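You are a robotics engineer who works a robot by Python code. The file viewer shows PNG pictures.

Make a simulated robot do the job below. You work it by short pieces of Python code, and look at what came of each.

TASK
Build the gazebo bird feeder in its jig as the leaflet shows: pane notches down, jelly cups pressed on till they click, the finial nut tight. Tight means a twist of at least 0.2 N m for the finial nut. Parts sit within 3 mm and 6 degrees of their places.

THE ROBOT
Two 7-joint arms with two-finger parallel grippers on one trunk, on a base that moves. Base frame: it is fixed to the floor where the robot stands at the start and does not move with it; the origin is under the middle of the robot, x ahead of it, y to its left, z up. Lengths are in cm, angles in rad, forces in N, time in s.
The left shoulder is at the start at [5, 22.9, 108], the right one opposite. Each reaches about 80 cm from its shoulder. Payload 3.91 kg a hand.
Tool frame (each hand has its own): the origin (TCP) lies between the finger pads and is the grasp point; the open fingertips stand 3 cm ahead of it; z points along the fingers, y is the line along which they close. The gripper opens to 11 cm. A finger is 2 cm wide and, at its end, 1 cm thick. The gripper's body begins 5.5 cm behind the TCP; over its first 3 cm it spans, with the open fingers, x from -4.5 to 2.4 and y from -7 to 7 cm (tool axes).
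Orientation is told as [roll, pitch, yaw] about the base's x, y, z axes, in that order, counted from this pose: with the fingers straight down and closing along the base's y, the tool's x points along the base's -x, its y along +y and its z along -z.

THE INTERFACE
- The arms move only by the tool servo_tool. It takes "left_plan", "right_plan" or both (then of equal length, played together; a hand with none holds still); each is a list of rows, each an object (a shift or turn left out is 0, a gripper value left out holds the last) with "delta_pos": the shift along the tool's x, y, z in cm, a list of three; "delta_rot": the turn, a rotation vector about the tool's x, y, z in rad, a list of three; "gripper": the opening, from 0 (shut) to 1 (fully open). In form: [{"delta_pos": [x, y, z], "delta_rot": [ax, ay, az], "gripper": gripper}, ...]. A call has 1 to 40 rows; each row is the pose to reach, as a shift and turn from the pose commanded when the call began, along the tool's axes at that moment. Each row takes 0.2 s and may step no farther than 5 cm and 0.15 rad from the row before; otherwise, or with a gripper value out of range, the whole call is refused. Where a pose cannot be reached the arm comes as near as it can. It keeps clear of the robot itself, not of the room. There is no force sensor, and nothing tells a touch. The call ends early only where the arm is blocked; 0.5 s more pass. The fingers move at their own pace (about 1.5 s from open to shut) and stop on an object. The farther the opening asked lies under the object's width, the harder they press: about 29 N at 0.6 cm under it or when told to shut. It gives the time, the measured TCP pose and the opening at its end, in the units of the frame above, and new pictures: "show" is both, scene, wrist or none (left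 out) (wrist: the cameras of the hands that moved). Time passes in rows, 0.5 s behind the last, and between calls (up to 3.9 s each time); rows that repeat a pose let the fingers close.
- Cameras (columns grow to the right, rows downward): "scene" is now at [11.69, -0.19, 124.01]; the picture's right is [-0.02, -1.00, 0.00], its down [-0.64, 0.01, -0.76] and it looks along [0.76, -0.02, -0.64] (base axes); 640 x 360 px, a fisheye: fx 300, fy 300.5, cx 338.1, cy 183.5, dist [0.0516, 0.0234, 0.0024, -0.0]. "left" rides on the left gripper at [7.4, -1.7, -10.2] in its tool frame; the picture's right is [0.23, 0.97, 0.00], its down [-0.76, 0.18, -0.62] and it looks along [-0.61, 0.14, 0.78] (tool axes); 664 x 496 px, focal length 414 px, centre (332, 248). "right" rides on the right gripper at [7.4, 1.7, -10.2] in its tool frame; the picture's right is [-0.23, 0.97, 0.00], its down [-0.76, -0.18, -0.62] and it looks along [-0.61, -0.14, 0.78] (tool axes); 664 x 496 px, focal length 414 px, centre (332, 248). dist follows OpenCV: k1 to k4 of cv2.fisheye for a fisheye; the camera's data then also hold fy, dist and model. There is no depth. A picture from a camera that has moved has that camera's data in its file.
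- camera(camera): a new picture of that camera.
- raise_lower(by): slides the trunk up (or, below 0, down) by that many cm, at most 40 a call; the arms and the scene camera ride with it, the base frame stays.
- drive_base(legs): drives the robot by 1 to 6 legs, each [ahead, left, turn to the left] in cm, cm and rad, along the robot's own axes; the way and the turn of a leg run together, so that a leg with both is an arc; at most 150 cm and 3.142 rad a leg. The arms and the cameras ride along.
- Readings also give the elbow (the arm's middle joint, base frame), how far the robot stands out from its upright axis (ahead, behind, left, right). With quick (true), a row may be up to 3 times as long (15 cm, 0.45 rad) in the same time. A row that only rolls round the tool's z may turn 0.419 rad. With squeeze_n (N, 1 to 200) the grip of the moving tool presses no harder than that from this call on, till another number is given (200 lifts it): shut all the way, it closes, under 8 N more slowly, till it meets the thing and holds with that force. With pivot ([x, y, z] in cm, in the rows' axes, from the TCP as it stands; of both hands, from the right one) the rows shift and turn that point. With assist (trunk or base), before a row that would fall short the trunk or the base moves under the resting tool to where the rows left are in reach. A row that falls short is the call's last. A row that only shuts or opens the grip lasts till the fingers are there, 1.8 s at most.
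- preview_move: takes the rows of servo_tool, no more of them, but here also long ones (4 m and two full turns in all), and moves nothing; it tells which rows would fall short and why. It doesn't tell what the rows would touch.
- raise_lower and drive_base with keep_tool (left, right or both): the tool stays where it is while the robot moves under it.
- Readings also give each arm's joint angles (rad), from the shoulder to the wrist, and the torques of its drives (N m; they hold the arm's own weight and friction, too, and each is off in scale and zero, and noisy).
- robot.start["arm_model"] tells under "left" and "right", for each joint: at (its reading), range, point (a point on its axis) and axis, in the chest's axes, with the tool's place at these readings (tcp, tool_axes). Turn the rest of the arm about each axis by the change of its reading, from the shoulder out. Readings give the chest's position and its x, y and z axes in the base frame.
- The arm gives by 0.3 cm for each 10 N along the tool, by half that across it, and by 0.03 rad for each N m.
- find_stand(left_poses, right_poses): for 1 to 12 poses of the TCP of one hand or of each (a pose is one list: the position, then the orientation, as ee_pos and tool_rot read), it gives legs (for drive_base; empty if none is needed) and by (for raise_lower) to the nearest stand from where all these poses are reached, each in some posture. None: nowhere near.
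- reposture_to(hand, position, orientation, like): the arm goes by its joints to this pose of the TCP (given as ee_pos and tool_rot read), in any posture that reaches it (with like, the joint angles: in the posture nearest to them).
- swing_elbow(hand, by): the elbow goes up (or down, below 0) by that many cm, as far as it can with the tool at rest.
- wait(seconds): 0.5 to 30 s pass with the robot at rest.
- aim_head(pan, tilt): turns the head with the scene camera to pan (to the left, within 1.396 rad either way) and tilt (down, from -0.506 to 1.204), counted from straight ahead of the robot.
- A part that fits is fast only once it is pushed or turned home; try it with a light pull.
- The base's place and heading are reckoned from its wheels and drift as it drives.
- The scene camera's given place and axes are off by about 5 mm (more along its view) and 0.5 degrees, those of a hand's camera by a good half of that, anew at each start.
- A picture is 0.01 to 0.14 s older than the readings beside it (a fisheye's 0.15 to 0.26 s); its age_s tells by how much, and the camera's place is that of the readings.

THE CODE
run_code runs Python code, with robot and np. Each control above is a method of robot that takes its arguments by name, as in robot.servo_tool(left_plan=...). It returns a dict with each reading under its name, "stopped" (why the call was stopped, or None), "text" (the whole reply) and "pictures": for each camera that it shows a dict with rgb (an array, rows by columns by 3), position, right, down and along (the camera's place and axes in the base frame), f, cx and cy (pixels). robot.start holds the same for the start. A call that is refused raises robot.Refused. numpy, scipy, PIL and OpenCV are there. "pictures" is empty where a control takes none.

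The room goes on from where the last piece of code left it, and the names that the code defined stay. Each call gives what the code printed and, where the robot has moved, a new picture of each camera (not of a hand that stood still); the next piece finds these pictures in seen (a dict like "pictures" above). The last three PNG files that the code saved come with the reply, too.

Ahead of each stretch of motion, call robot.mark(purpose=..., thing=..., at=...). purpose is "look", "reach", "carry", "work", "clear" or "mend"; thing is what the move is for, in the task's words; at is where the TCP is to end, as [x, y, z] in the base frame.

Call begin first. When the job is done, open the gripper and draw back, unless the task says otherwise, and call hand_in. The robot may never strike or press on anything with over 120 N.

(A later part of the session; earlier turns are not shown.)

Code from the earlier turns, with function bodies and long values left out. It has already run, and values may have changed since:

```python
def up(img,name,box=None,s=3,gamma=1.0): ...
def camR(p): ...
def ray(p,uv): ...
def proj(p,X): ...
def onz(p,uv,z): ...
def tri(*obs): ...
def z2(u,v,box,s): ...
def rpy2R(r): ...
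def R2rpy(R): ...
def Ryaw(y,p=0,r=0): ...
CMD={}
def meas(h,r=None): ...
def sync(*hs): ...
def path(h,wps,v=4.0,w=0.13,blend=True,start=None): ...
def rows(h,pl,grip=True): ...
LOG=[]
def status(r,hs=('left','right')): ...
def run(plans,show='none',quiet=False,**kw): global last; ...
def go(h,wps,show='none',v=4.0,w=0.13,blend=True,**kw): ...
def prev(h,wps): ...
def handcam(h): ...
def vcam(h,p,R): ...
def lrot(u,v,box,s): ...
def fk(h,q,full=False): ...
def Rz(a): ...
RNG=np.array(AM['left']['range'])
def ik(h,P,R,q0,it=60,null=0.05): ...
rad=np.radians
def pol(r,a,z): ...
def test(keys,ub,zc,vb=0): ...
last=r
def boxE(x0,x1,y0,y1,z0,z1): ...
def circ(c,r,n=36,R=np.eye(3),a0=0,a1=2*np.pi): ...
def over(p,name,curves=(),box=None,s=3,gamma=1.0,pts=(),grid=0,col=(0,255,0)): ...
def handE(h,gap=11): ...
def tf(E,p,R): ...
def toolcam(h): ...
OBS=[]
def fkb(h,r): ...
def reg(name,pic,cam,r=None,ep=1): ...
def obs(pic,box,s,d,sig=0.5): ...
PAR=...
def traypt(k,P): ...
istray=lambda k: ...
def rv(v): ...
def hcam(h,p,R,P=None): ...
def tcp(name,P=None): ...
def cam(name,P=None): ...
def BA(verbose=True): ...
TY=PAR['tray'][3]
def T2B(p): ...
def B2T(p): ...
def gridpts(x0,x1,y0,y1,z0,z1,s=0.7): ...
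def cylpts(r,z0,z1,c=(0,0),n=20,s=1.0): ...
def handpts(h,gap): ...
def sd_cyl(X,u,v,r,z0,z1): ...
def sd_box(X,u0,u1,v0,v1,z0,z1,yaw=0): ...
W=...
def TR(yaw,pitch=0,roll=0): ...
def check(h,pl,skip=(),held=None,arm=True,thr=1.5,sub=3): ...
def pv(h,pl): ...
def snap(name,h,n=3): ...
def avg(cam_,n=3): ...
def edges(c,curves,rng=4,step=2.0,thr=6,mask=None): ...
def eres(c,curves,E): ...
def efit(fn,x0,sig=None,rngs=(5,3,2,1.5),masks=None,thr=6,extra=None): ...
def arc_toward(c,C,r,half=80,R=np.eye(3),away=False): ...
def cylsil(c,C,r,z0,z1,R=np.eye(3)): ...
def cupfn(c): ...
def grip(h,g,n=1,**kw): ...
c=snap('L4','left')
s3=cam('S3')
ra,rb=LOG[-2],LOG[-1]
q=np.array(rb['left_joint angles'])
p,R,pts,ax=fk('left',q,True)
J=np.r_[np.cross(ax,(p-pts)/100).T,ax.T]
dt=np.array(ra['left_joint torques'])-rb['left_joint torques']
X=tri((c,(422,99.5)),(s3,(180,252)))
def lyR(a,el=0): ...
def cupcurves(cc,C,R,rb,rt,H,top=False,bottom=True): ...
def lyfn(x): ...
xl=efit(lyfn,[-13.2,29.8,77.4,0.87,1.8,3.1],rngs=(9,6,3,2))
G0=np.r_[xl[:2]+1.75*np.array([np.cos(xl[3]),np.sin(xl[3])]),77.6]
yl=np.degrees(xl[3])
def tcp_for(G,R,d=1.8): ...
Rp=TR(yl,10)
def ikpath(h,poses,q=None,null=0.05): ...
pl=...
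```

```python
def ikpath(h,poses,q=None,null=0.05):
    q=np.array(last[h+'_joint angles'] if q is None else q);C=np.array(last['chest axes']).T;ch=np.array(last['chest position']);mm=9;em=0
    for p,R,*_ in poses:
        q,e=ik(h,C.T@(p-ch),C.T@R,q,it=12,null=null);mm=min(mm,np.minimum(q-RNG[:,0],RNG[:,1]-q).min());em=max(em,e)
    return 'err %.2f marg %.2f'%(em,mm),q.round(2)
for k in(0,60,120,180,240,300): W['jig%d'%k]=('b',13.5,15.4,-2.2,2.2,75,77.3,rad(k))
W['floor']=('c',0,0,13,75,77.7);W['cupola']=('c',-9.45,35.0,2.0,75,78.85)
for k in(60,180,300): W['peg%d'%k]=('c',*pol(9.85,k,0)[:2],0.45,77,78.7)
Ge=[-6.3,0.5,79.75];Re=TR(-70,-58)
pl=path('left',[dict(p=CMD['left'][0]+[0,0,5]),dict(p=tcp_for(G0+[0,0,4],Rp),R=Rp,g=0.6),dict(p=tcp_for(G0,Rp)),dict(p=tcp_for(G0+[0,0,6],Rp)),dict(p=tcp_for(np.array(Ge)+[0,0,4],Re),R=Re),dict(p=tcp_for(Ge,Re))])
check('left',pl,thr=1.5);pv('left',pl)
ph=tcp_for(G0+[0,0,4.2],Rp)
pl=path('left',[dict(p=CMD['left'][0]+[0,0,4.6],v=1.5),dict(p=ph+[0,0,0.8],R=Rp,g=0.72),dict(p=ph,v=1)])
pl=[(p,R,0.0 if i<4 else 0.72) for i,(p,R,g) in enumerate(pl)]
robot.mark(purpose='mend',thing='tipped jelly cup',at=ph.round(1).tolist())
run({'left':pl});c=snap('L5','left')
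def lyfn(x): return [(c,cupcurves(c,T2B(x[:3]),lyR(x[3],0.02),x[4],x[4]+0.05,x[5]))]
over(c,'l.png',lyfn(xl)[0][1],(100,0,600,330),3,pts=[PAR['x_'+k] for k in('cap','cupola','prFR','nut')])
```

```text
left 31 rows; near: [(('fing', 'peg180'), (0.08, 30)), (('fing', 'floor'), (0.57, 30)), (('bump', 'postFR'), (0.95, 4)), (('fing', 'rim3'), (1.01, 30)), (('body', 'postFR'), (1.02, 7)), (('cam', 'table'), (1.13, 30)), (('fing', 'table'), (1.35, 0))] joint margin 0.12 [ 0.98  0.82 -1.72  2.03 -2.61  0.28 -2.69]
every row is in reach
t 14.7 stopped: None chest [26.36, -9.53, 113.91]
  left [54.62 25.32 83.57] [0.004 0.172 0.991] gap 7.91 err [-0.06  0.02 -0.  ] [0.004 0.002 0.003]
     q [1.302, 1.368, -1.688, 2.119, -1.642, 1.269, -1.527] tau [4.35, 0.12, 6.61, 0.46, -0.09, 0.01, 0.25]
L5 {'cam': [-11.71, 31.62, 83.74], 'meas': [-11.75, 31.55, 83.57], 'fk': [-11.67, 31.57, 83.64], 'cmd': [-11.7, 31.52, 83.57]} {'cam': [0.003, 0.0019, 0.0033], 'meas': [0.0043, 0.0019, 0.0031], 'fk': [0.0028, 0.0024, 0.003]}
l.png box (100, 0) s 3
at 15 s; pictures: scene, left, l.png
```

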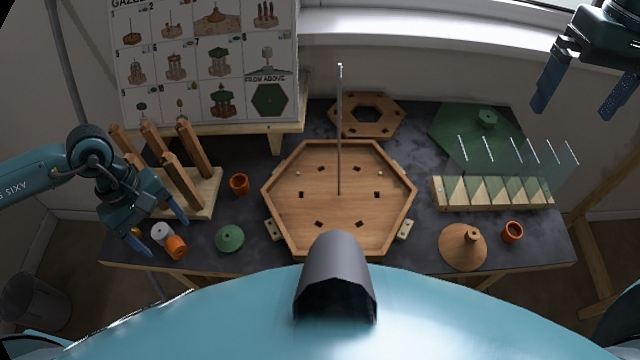

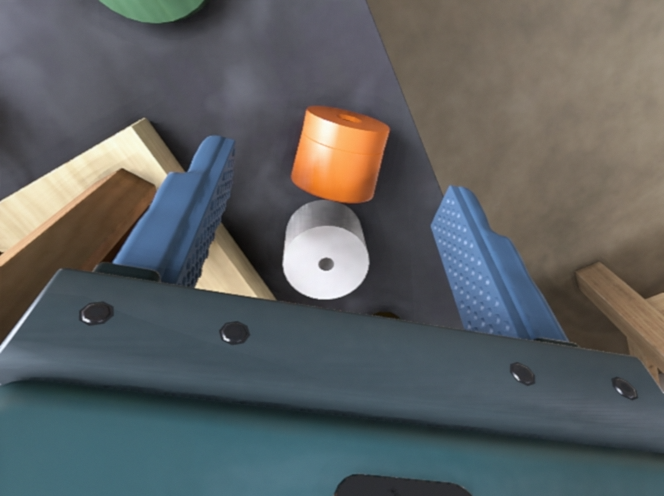

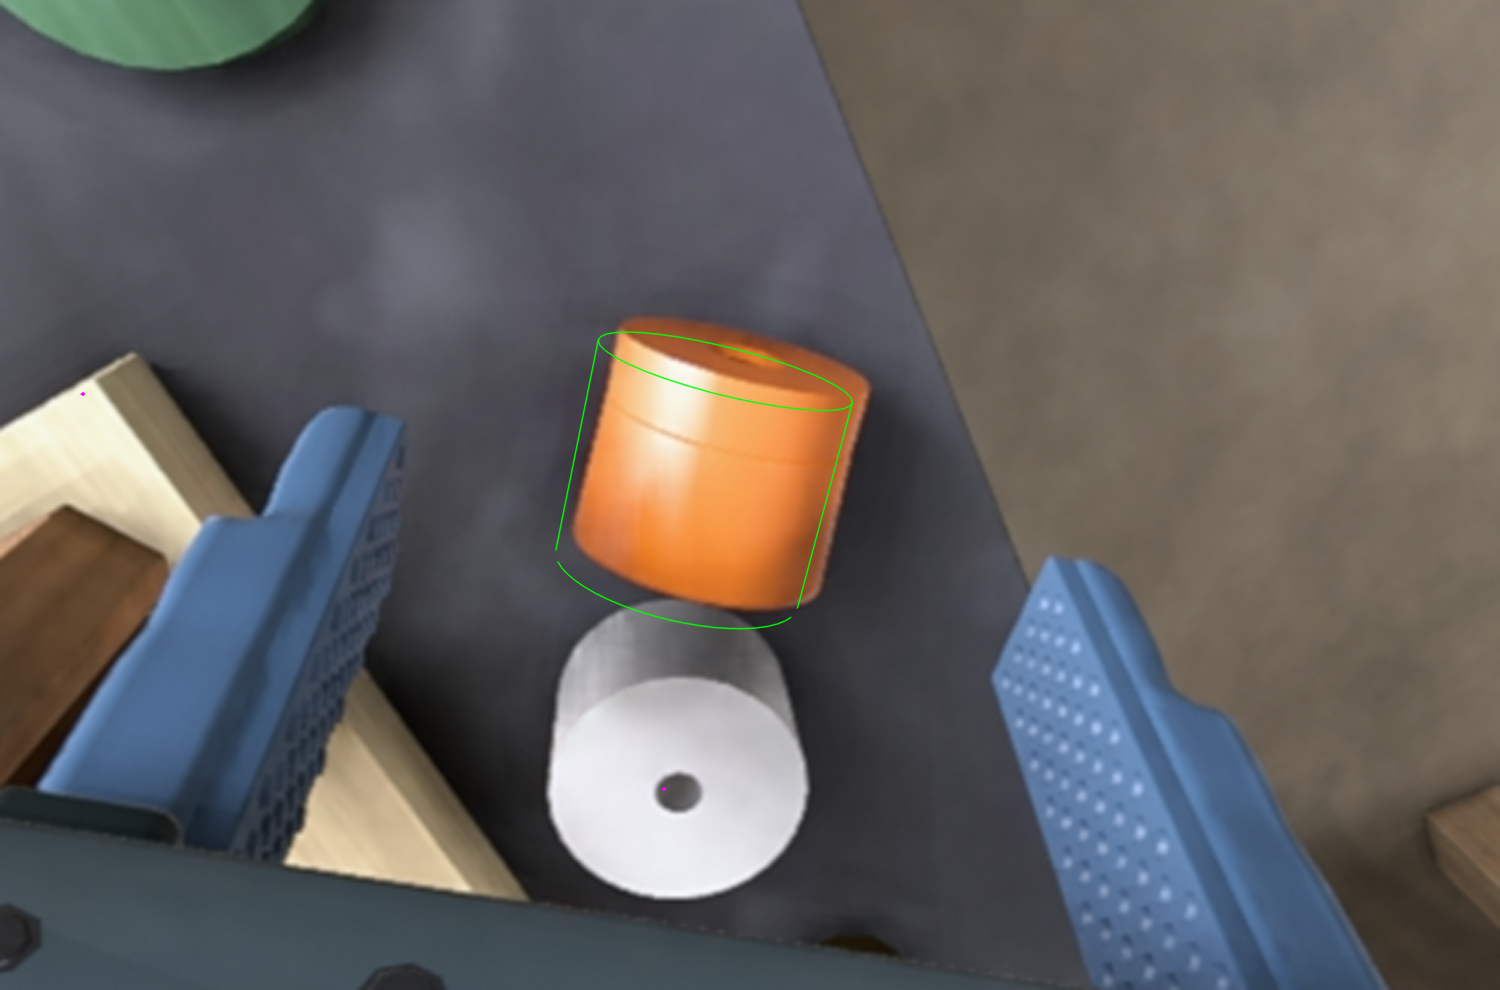

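```python
obs('L4',(200,0),3.5,{'cupola2':(1136,870),'prFR':(215,906),'prFRb':(231,809)});OBS.append(('L4','cap',np.array([106.3,152.]),0.6))
obs('L5',(100,0),3,{'cupola2':(678,792),'prFR':(97,379),'prFRb':(135,352)});obs('L3',(0,0),2.8,{'prFRb':(780,423)})
c4=cam('L4');c5=cam('L5')
sd=BA();c4=cam('L4');c5=cam('L5')
def lyfn(x): return [(c,cupcurves(c,T2B(x[:3]),lyR(x[3],np.arctan((x[6]-x[4])/x[5])),x[4],x[6],x[5])) for c in(c4,c5)]
xl=efit(lyfn,[-13.3,29.9,77.5,0.877,1.8,3.1,1.85],rngs=(9,6,3,2));print(xl)
for k in('prFR','prFRb','cupola2','cap'):print(k,B2T(PAR['x_'+k]))
over(c5,'l.png',lyfn(xl)[1][1],(240,80,440,310),4);over(c4,'r.png',lyfn(xl)[0][1],(340,30,600,300),3)
```

```text
tray [69.729 -4.752 77.747  0.111] sd [0.08 0.06 0.1 ]
dim [ 7.494  9.829  0.562 15.462 14.313  1.578 29.173] sd [0.03 0.05 0.07]
ml [ 0.283 -0.427 -0.352 -0.004 -0.004  0.001] sd [0.04 0.04 0.05]
mr [-0.206 -0.253  0.249  0.001 -0.003  0.001] sd [0.04 0.03 0.05]
ms [-0.04  -0.326  1.111  0.004 -0.002 -0.001] sd [0.11 0.15 0.1 ]
drift [-0.518  0.5    0.004] sd [0.07 0.04 0.  ]
scr [ 2.465 -6.412  4.429  2.444 -6.393  2.446] sd [0.07 0.06 0.06]
e_L0 [ 0.051  0.023  0.056  0.001 -0.001 -0.001] sd [0.07 0.06 0.07]
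e_L1 [-0.027 -0.078 -0.116 -0.001  0.001 -0.   ] sd [0.07 0.08 0.09]
e_R0 [ 0.034 -0.014  0.044 -0.    -0.001 -0.   ] sd [0.07 0.07 0.07]
e_R2 [-0.041  0.01   0.009  0.     0.001 -0.   ] sd [0.07 0.06 0.06]
e_L3 [-0.109  0.006 -0.015 -0.    -0.     0.001] sd [0.06 0.04 0.05]
e_L4 [-0.054 -0.001 -0.025  0.     0.    -0.   ] sd [0.06 0.04 0.05]
e_L5 [ 0.118  0.029  0.044 -0.    -0.     0.   ] sd [0.07 0.05 0.06]
L0 rms 0.36 []
L1 rms 0.39 []
L3 rms 0.13 []
L4 rms 0.06 []
L5 rms 0.08 []
R0 rms 0.32 []
R2 rms 0.23 []
S1 rms 0.33 [('rodtop', [-0.2, -1.5])]
S2 rms 0.29 [('prFR', [-1.2, 0.8])]
left rms 0.81 []
lefts rms 0.77 []
right rms 1.18 []
rights rms 0.49 []
efit n 503 inl 0.79 med 0.31
[-13.18   29.838  77.531   0.877   1.819   3.063   1.858]
prFR [-5.004 25.997 77.544]
prFRb [-4.967 25.956 75.85 ]
cupola2 [-9.348 35.112 78.747]
cap [-9.481 20.741 78.148]
l.png box (240, 80) s 4
r.png box (340, 30) s 3
at 15 s; pictures: l.png, r.png
```

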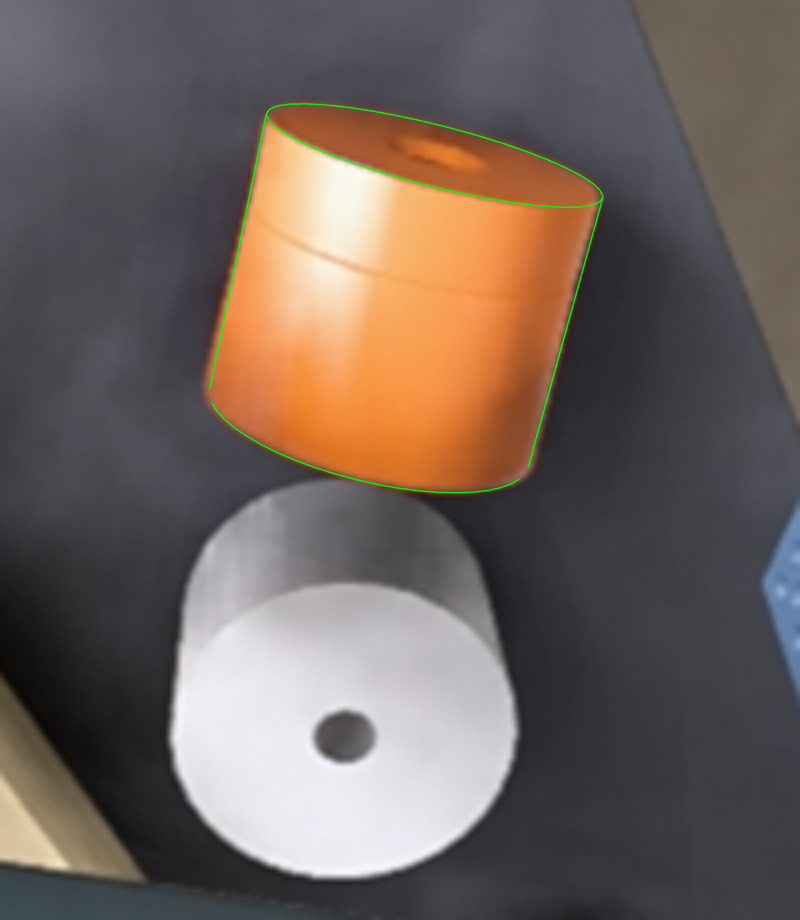

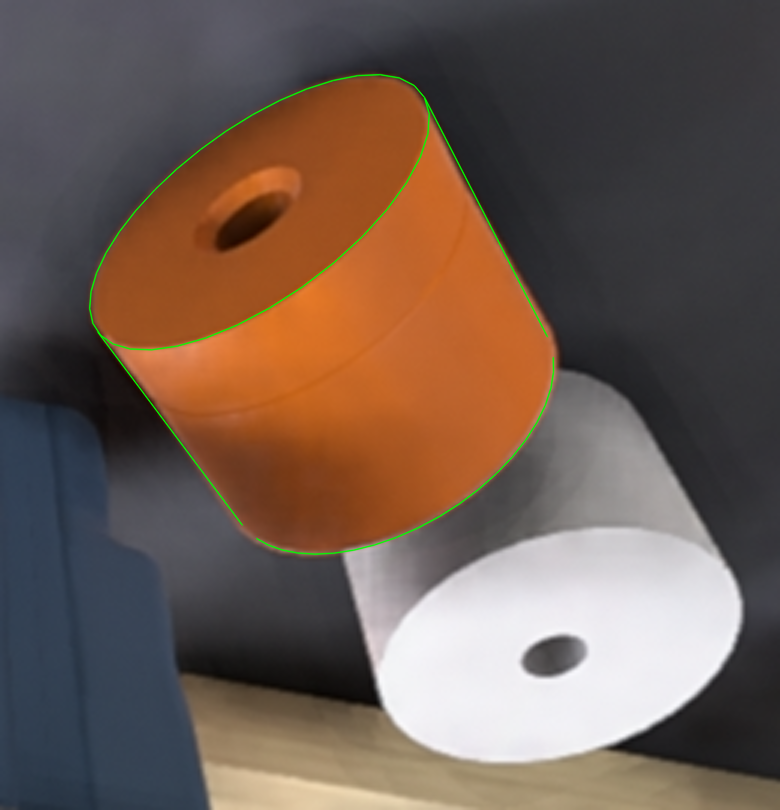

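```python
G0=np.r_[xl[:2]+1.85*np.array([np.cos(xl[3]),np.sin(xl[3])]),77.6]
pg=tcp_for(G0,Rp,1.85)
pl=path('left',[dict(p=pg+[0,0,3.0],v=1),dict(p=pg,v=1)]);check('left',pl)
robot.mark(purpose='mend',thing='tipped jelly cup',at=pg.round(1).tolist())
run({'left':pl});c=snap('L6','left')
over(c,'l.png',cupcurves(c,T2B(xl[:3]),lyR(xl[3],0.02),xl[4],xl[6],xl[5]),(100,0,600,330),2)
```

```text
left 6 rows; near: [(('fing', 'table'), (0.49, 5)), (('wrist', 'postFM'), (1.08, 5))] joint margin 0.40 [ 1.14  1.33 -1.65  2.06 -1.72  1.18 -1.53]
t 16.2 stopped: None chest [26.36, -9.52, 113.95]
  left [54.65 25.38 79.49] [0.003 0.173 0.989] gap 7.91 err [0.13 0.13 0.07] [0.003 0.002 0.001]
     q [1.272, 1.319, -1.794, 2.059, -1.707, 1.152, -1.529] tau [4.57, 0.54, 6.37, 0.77, -0.1, 0.0, 0.34]
L6 {'cam': [-11.74, 31.71, 79.57], 'meas': [-11.65, 31.62, 79.49], 'fk': [-11.83, 31.55, 79.45], 'cmd': [-11.79, 31.51, 79.42]} {'cam': [0.0037, 0.0027, 0.0006], 'meas': [0.0029, 0.0016, 0.0013], 'fk': [0.0024, 0.0039, -0.0008]}
l.png box (100, 0) s 2
at 16 s; pictures: scene, left, l.png
```

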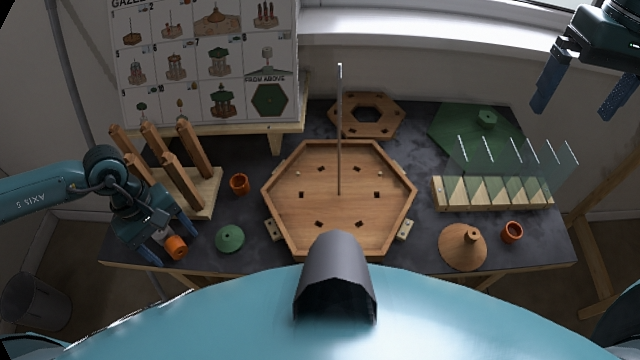

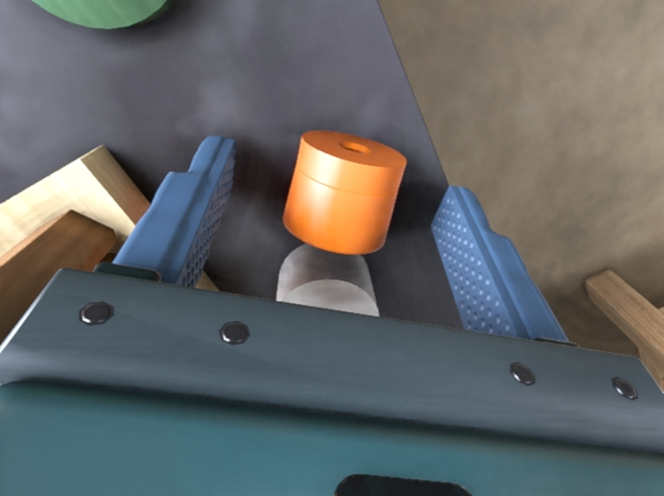

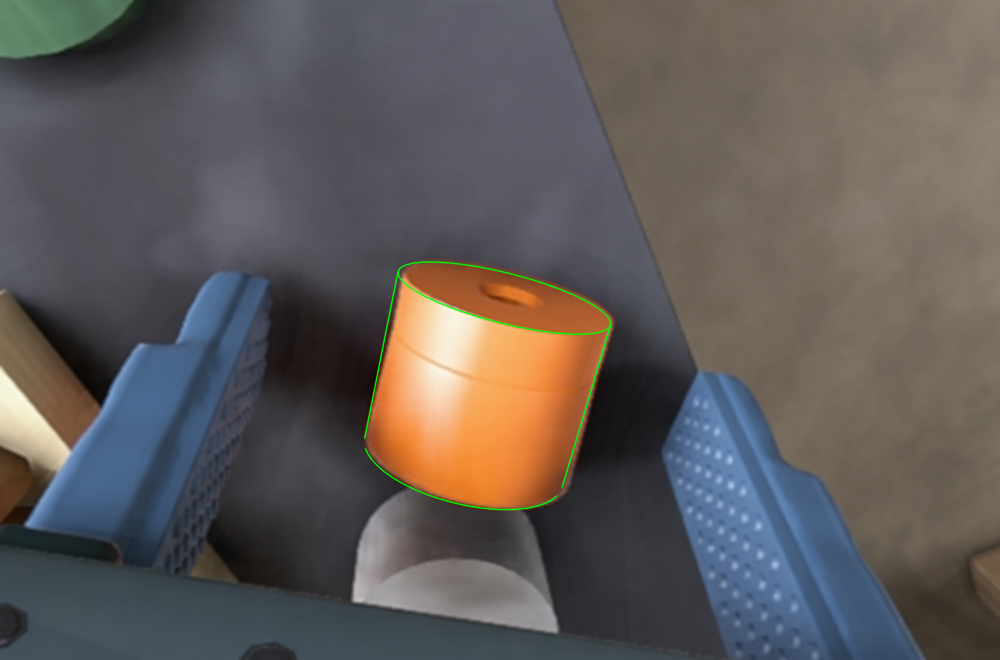

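```python
grip('left',0.0);c=snap('L7','left')
ct=hcam('left',np.zeros(3),np.eye(3));ct['rgb']=c['rgb']
pt,Rt=tcp('L6');C0=Rt.T@(T2B(xl[:3])-pt);Rc0=Rt.T@lyR(xl[3],0.02)
def infn(x): return [(ct,cupcurves(ct,C0+x[:3],rv([x[3],x[4],x[5]])@Rc0,xl[4],xl[6],xl[5])[:2])]
xi=efit(infn,np.zeros(6),[.3,.1,.3,.01,.1,.05]);print(xi,C0,Rc0[:,2])
over(ct,'l.png',infn(xi)[0][1],(220,80,480,330),3)
```

```text
t 17.4 stopped: None chest [26.36, -9.52, 113.95]
  left [54.66 25.37 79.5 ] [0.003 0.173 0.989] gap 3.5 err [0.14 0.12 0.08] [0.003 0.002 0.001]
     q [1.272, 1.319, -1.794, 2.059, -1.709, 1.152, -1.527] tau [4.54, 0.68, 6.35, 0.84, -0.02, 0.02, 0.29]
L7 {'cam': [-11.73, 31.7, 79.58], 'meas': [-11.64, 31.61, 79.5], 'fk': [-11.8, 31.58, 79.45], 'cmd': [-11.79, 31.51, 79.42]} {'cam': [0.0037, 0.0021, 0.0009], 'meas': [0.0029, 0.0016, 0.0013], 'fk': [0.004, 0.0029, 0.0004]}
efit n 164 inl 0.92 med 0.11
[-0.017  0.125  0.098  0.001  0.014  0.003] [ 1.923 -0.045  2.339] [-0.981  0.001 -0.192]
l.png box (220, 80) s 3
at 17 s; pictures: scene, left, l.png
```

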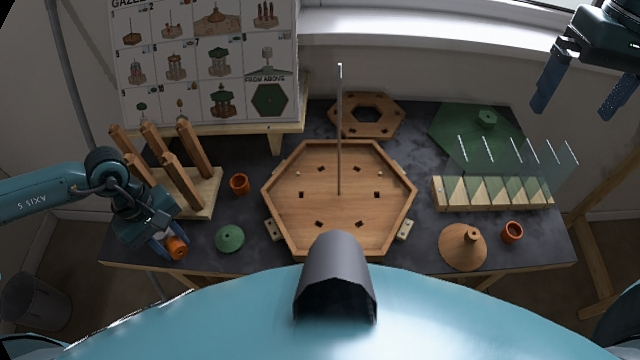

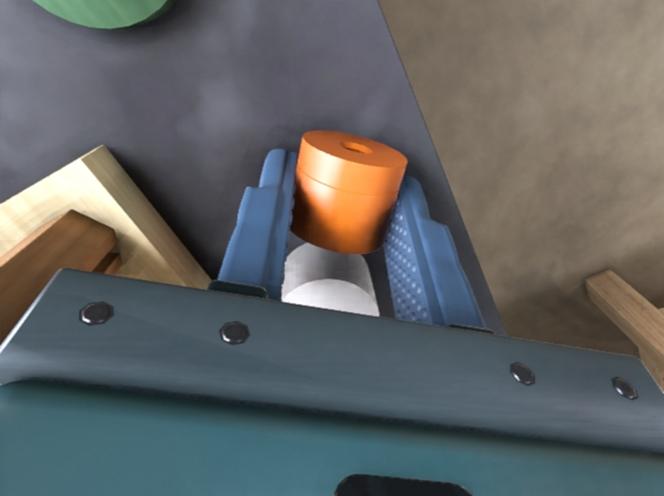

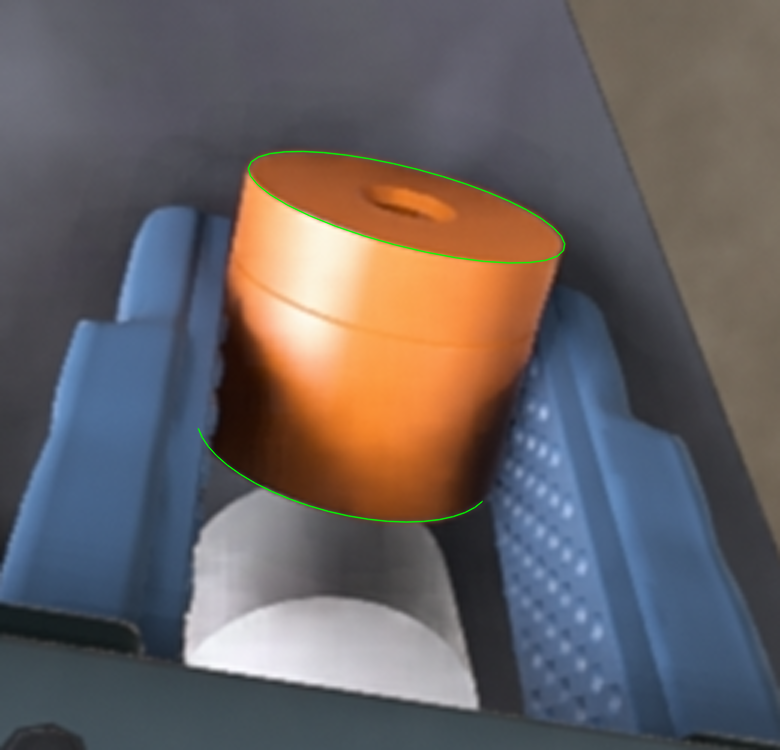

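```python
Cb=C0+xi[:3];Rc=rv(xi[3:])@Rc0
held=np.concatenate([circ(Cb+Rc[:,2]*z,1.85,24,Rc) for z in(0,1.5,3.05)])
Re=TR(-68,-59)
low=held[np.argmin((held@Re.T)[:,2])]
E=T2B([-5.8+1.8*np.cos(rad(-68)),1.2+1.8*np.sin(rad(-68)),77.75]);pe=E-Re@low
print('tilt',np.degrees(np.arccos((Re@Rc[:,2])[2])),B2T(pe))
pl=path('left',[dict(p=CMD['left'][0]+[0,0,5.5],v=2),dict(p=T2B([-11,17,87]),R=TR(-5,-15)),dict(p=pe+[0,0,3.5],R=Re),dict(p=pe+[0,0,0.7],v=1.2)])
check('left',pl,held=held);pv('left',pl)
```

```text
tilt 20.708960921644692 [-6.254  2.135 81.292]
left 25 rows; near: [(('held', 'table'), (0.03, 0)), (('held', 'floor'), (0.75, 24)), (('fing', 'table'), (0.82, 0)), (('wrist', 'postFM'), (1.19, 0)), (('body', 'postFR'), (1.3, 4)), (('held', 'cupola'), (1.42, 0))] joint margin 0.07 [ 0.97  0.83 -1.69  2.06 -2.67  0.3  -2.62]
every row is in reach
at 17 s; pictures: scene
```

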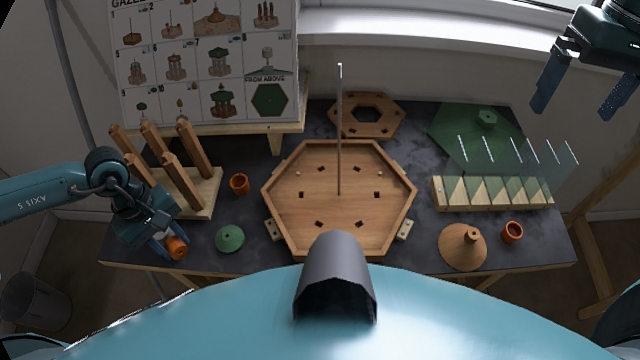

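```python
pl=path('left',[dict(p=CMD['left'][0]+Rz(TY)@[-1,-0.5,5.5],v=2),dict(p=T2B([-12,17,87]),R=TR(-5,-12)),dict(p=pe+[0,0,3.5],R=Re),dict(p=pe+[0,0,0.7],v=1.0)])
check('left',pl,held=held)
robot.mark(purpose='mend',thing='tipped jelly cup',at=pe.round(1).tolist())
run({'left':pl});c=snap('L8','left')
def trayE(P=None):
    P=P or PAR;E=[]
    for k in range(30,390,60):
        E+=[np.array([traypt(a+str(k),P),traypt(a+str(k+60),P)]) for a in 'ri']
        R=Rz(P['tray'][3]+rad(k));E.append(traypt('h%d'%k,P)+np.array([[1,1,0],[1,-1,0],[-1,-1,0],[-1,1,0],[1,1,0]])*[0.46,0.65,0]@R.T)
    return E+[circ(traypt('p%d'%k,P),0.42) for k in(60,180,300)]+[np.array([P['tray'][:3],traypt('rodtop',P)])]
over(c,'l.png',trayE(),(0,0,664,360),2.8,grid=20)
```

```text
left 25 rows; near: [(('held', 'table'), (0.03, 0)), (('held', 'floor'), (0.75, 24)), (('fing', 'table'), (0.82, 0)), (('wrist', 'postFM'), (1.25, 0)), (('held', 'cupola'), (1.49, 0))] joint margin 0.07 [ 0.97  0.83 -1.68  2.06 -2.66  0.3  -2.63]
t 22.9 stopped: None chest [26.36, -9.52, 113.95]
  left [63.33 -3.22 82.05] [ 0.001 -1.028 -1.073] gap 3.5 err [0.05 0.1  0.06] [0.002 0.    0.004]
     q [0.998, 0.831, -1.717, 2.059, -2.712, 0.295, -2.566] tau [6.43, 0.27, 6.43, 2.89, -0.3, -0.6, 0.33]
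L8 {'cam': [-6.14, 2.19, 82.25], 'meas': [-6.19, 2.23, 82.05], 'fk': [-6.21, 2.19, 82.02], 'cmd': [-6.25, 2.14, 81.99]} {'cam': [0.0003, 0.0023, 0.0029], 'meas': [0.0018, 0.0004, 0.0036], 'fk': [0.0031, -0.0001, 0.0024]}
l.png box (0, 0) s 2.8
at 23 s; pictures: scene, left, l.png
```

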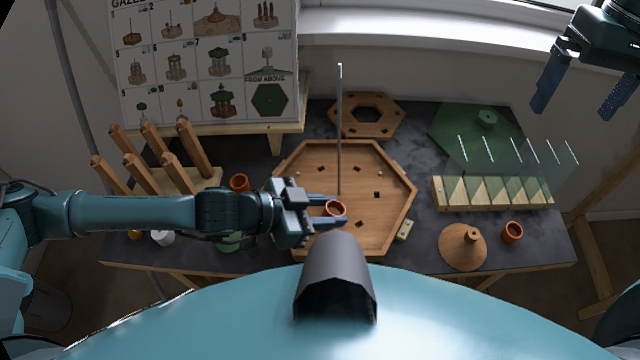

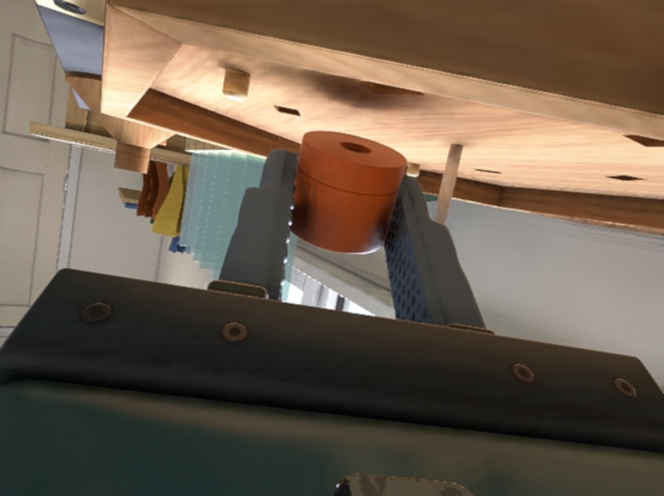

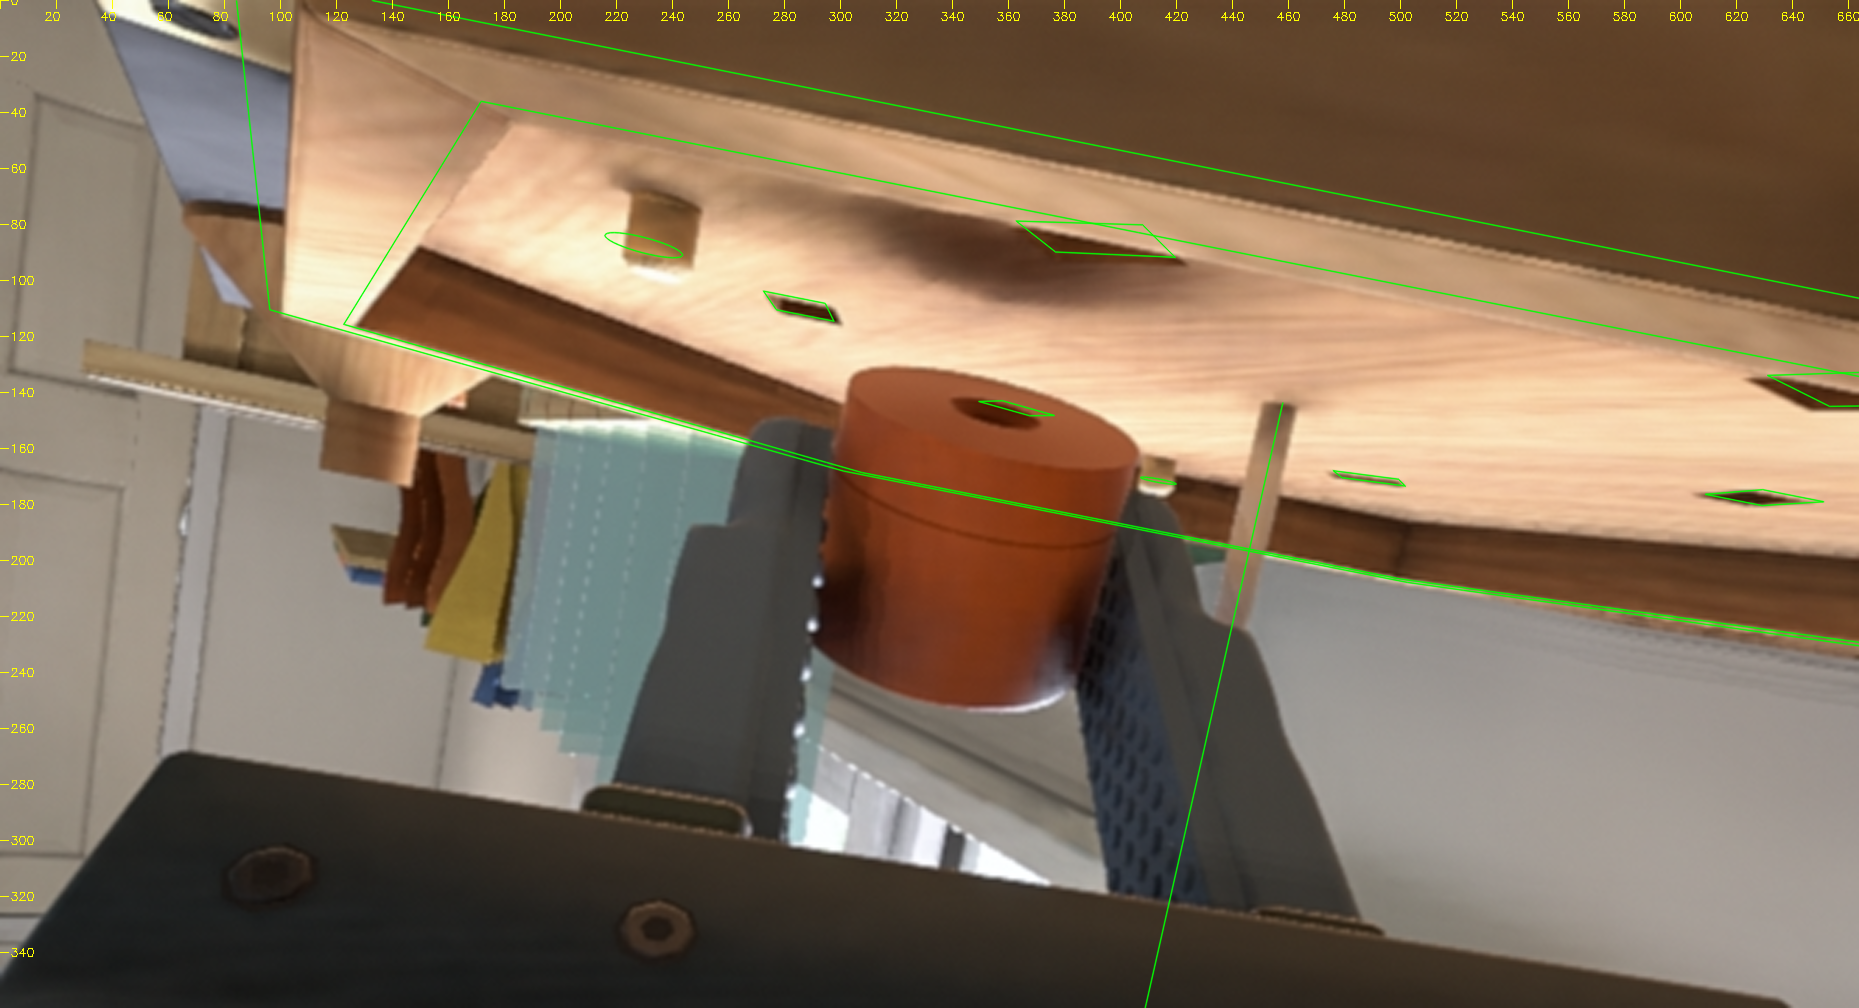

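```python
obs('L8',(0,0),2.8,{'i150':(512,122),'r210':(283,313),'i210':(355,325),'h210':(806,310),'h330':(1368,478),'h30':(1757,498),'p180':(658,272),'p300':(1156,490),'cone':(366,478)},0.7)
robot.mark(purpose='mend',thing='tipped jelly cup',at=pe.round(1).tolist())
p1=pe-[0,0,0.1]
run({'left':[(pe+[0,0,0.25],Re,0),(p1,Re,0),(p1,Re,0)]})
grip('left',0.5);c=snap('L9','left')
```

```text
t 23.7 stopped: None chest [26.36, -9.53, 113.95]
  left [63.3  -3.34 81.29] [ 0.002 -1.028 -1.076] gap 3.5 err [ 0.02 -0.02  0.1 ] [ 0.002 -0.     0.001]
     q [0.976, 0.824, -1.712, 2.039, -2.728, 0.281, -2.567] tau [5.76, -0.51, 6.78, 2.57, -0.32, -0.71, 0.28]
t 24.5 stopped: None chest [26.36, -9.53, 113.95]
  left [63.3  -3.35 81.29] [ 0.002 -1.028 -1.076] gap 5.47 err [ 0.02 -0.03  0.1 ] [ 0.002 -0.     0.001]
     q [0.976, 0.824, -1.712, 2.039, -2.728, 0.281, -2.567] tau [6.05, -0.1, 6.53, 2.69, -0.27, -0.67, 0.31]
L9 {'cam': [-6.14, 2.26, 81.3], 'meas': [-6.23, 2.11, 81.29], 'fk': [-6.21, 2.14, 81.29], 'cmd': [-6.25, 2.14, 81.19]} {'cam': [-0.0008, 0.0028, 0.0018], 'meas': [0.002, -0.0001, 0.0015], 'fk': [0.0004, -0.0005, 0.002]}
at 25 s; pictures: scene, left
```

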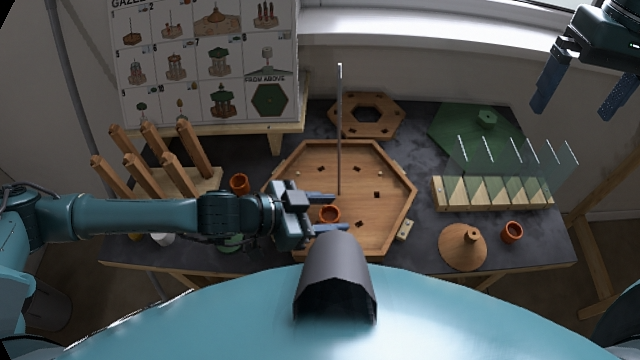

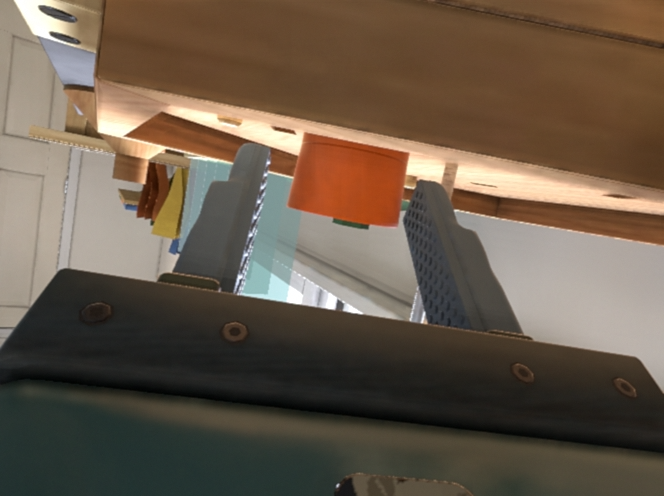

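```python
sd=BA(False);print(PAR['tray'],PAR['dim'],PAR['ml'],PAR['e_L8'])
S4=avg('scene');reg('S4',S4,'scene');s=cam('S4')
x=efit(lambda x:[(s,[circ([*x,80.8],1.9),circ([*x,80.8],1.58)])],onz(s,(329.5,212),80.8)[:2],rngs=(2,1.5));cupT=B2T([*x,80.8]);print(cupT)
W['cupT']=('c',*cupT[:2],1.9,77,80.8)
Rv=TR(-5,-6);Gc=np.r_[cupT[:2],79.7]
ph=tcp_for(Gc+[0,0,4.5],Rv)
pl=path('left',[dict(p=CMD['left'][0]+[0,0,4],v=1.5),dict(p=ph+Rz(TY)@[-1,1,1.2],R=TR(-25,-18),g=0.68),dict(p=ph,R=Rv)])
pl=[(p,R,0.5 if i<3 else 0.68) for i,(p,R,g) in enumerate(pl)]
check('left',pl);pv('left',pl)
```

```text
[69.79  -4.792 77.748  0.111] [ 7.494  9.767  0.761 15.46  14.316  1.576 29.198] [ 0.314 -0.446 -0.372 -0.004 -0.005  0.001] [-0.096  0.064 -0.001 -0.    -0.     0.   ]
efit n 56 inl 0.75 med 0.35
[-5.885  1.703 80.8  ]
left 15 rows; near: [(('fing', 'cupT'), (0.64, 0)), (('fing', 'peg180'), (0.81, 0)), (('fing', 'rod'), (1.19, 3)), (('fing', 'floor'), (1.33, 0))] joint margin 0.17 [ 1.32  0.35 -1.61  1.92 -1.94  1.52 -1.65]
every row is in reach
at 25 s; pictures: scene
```

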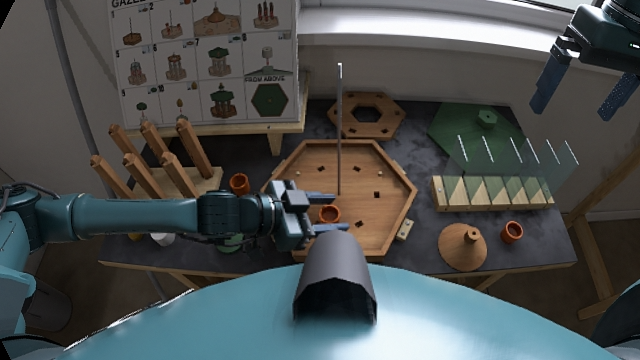

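```python
pl=path('left',[dict(p=CMD['left'][0]+Rz(TY)@[-0.6,1.6,4],v=1.5),dict(p=ph+Rz(TY)@[-1.5,1.5,1.2],R=TR(-25,-18),g=0.68),dict(p=ph,R=Rv)])
pl=[(p,R,0.5 if i<3 else 0.68) for i,(p,R,g) in enumerate(pl)]
check('left',pl)
robot.mark(purpose='mend',thing='jelly cup',at=ph.round(1).tolist())
run({'left':pl});c=snap('L10','left')
over(c,'l.png',trayE()+[circ(T2B(cupT),1.9)],(0,0,664,360),2.8,grid=20)
```

```text
left 15 rows; near: [(('fing', 'cupT'), (0.64, 0)), (('fing', 'peg180'), (0.74, 0)), (('fing', 'floor'), (1.32, 0))] joint margin 0.17 [ 1.32  0.35 -1.6   1.92 -1.94  1.53 -1.65]
t 28.0 stopped: None chest [26.35, -9.52, 113.95]
  left [63.61 -3.71 86.08] [-0.003 -0.101  0.024] gap 7.47 err [0.05 0.05 0.09] [-0.003  0.004 -0.   ]
     q [1.201, 0.351, -1.482, 1.916, -2.012, 1.63, -1.703] tau [7.74, -2.38, 7.28, 1.37, -0.31, -0.01, 0.29]
L10 {'cam': [-5.98, 1.85, 86.13], 'meas': [-6.02, 1.76, 86.08], 'fk': [-6.03, 1.8, 86.06], 'cmd': [-6.07, 1.72, 85.99]} {'cam': [-0.0037, 0.0007, -0.0015], 'meas': [-0.0031, 0.0036, -0.0004], 'fk': [-0.0042, 0.0031, -0.0008]}
l.png box (0, 0) s 2.8
at 28 s; pictures: scene, left, l.png
```

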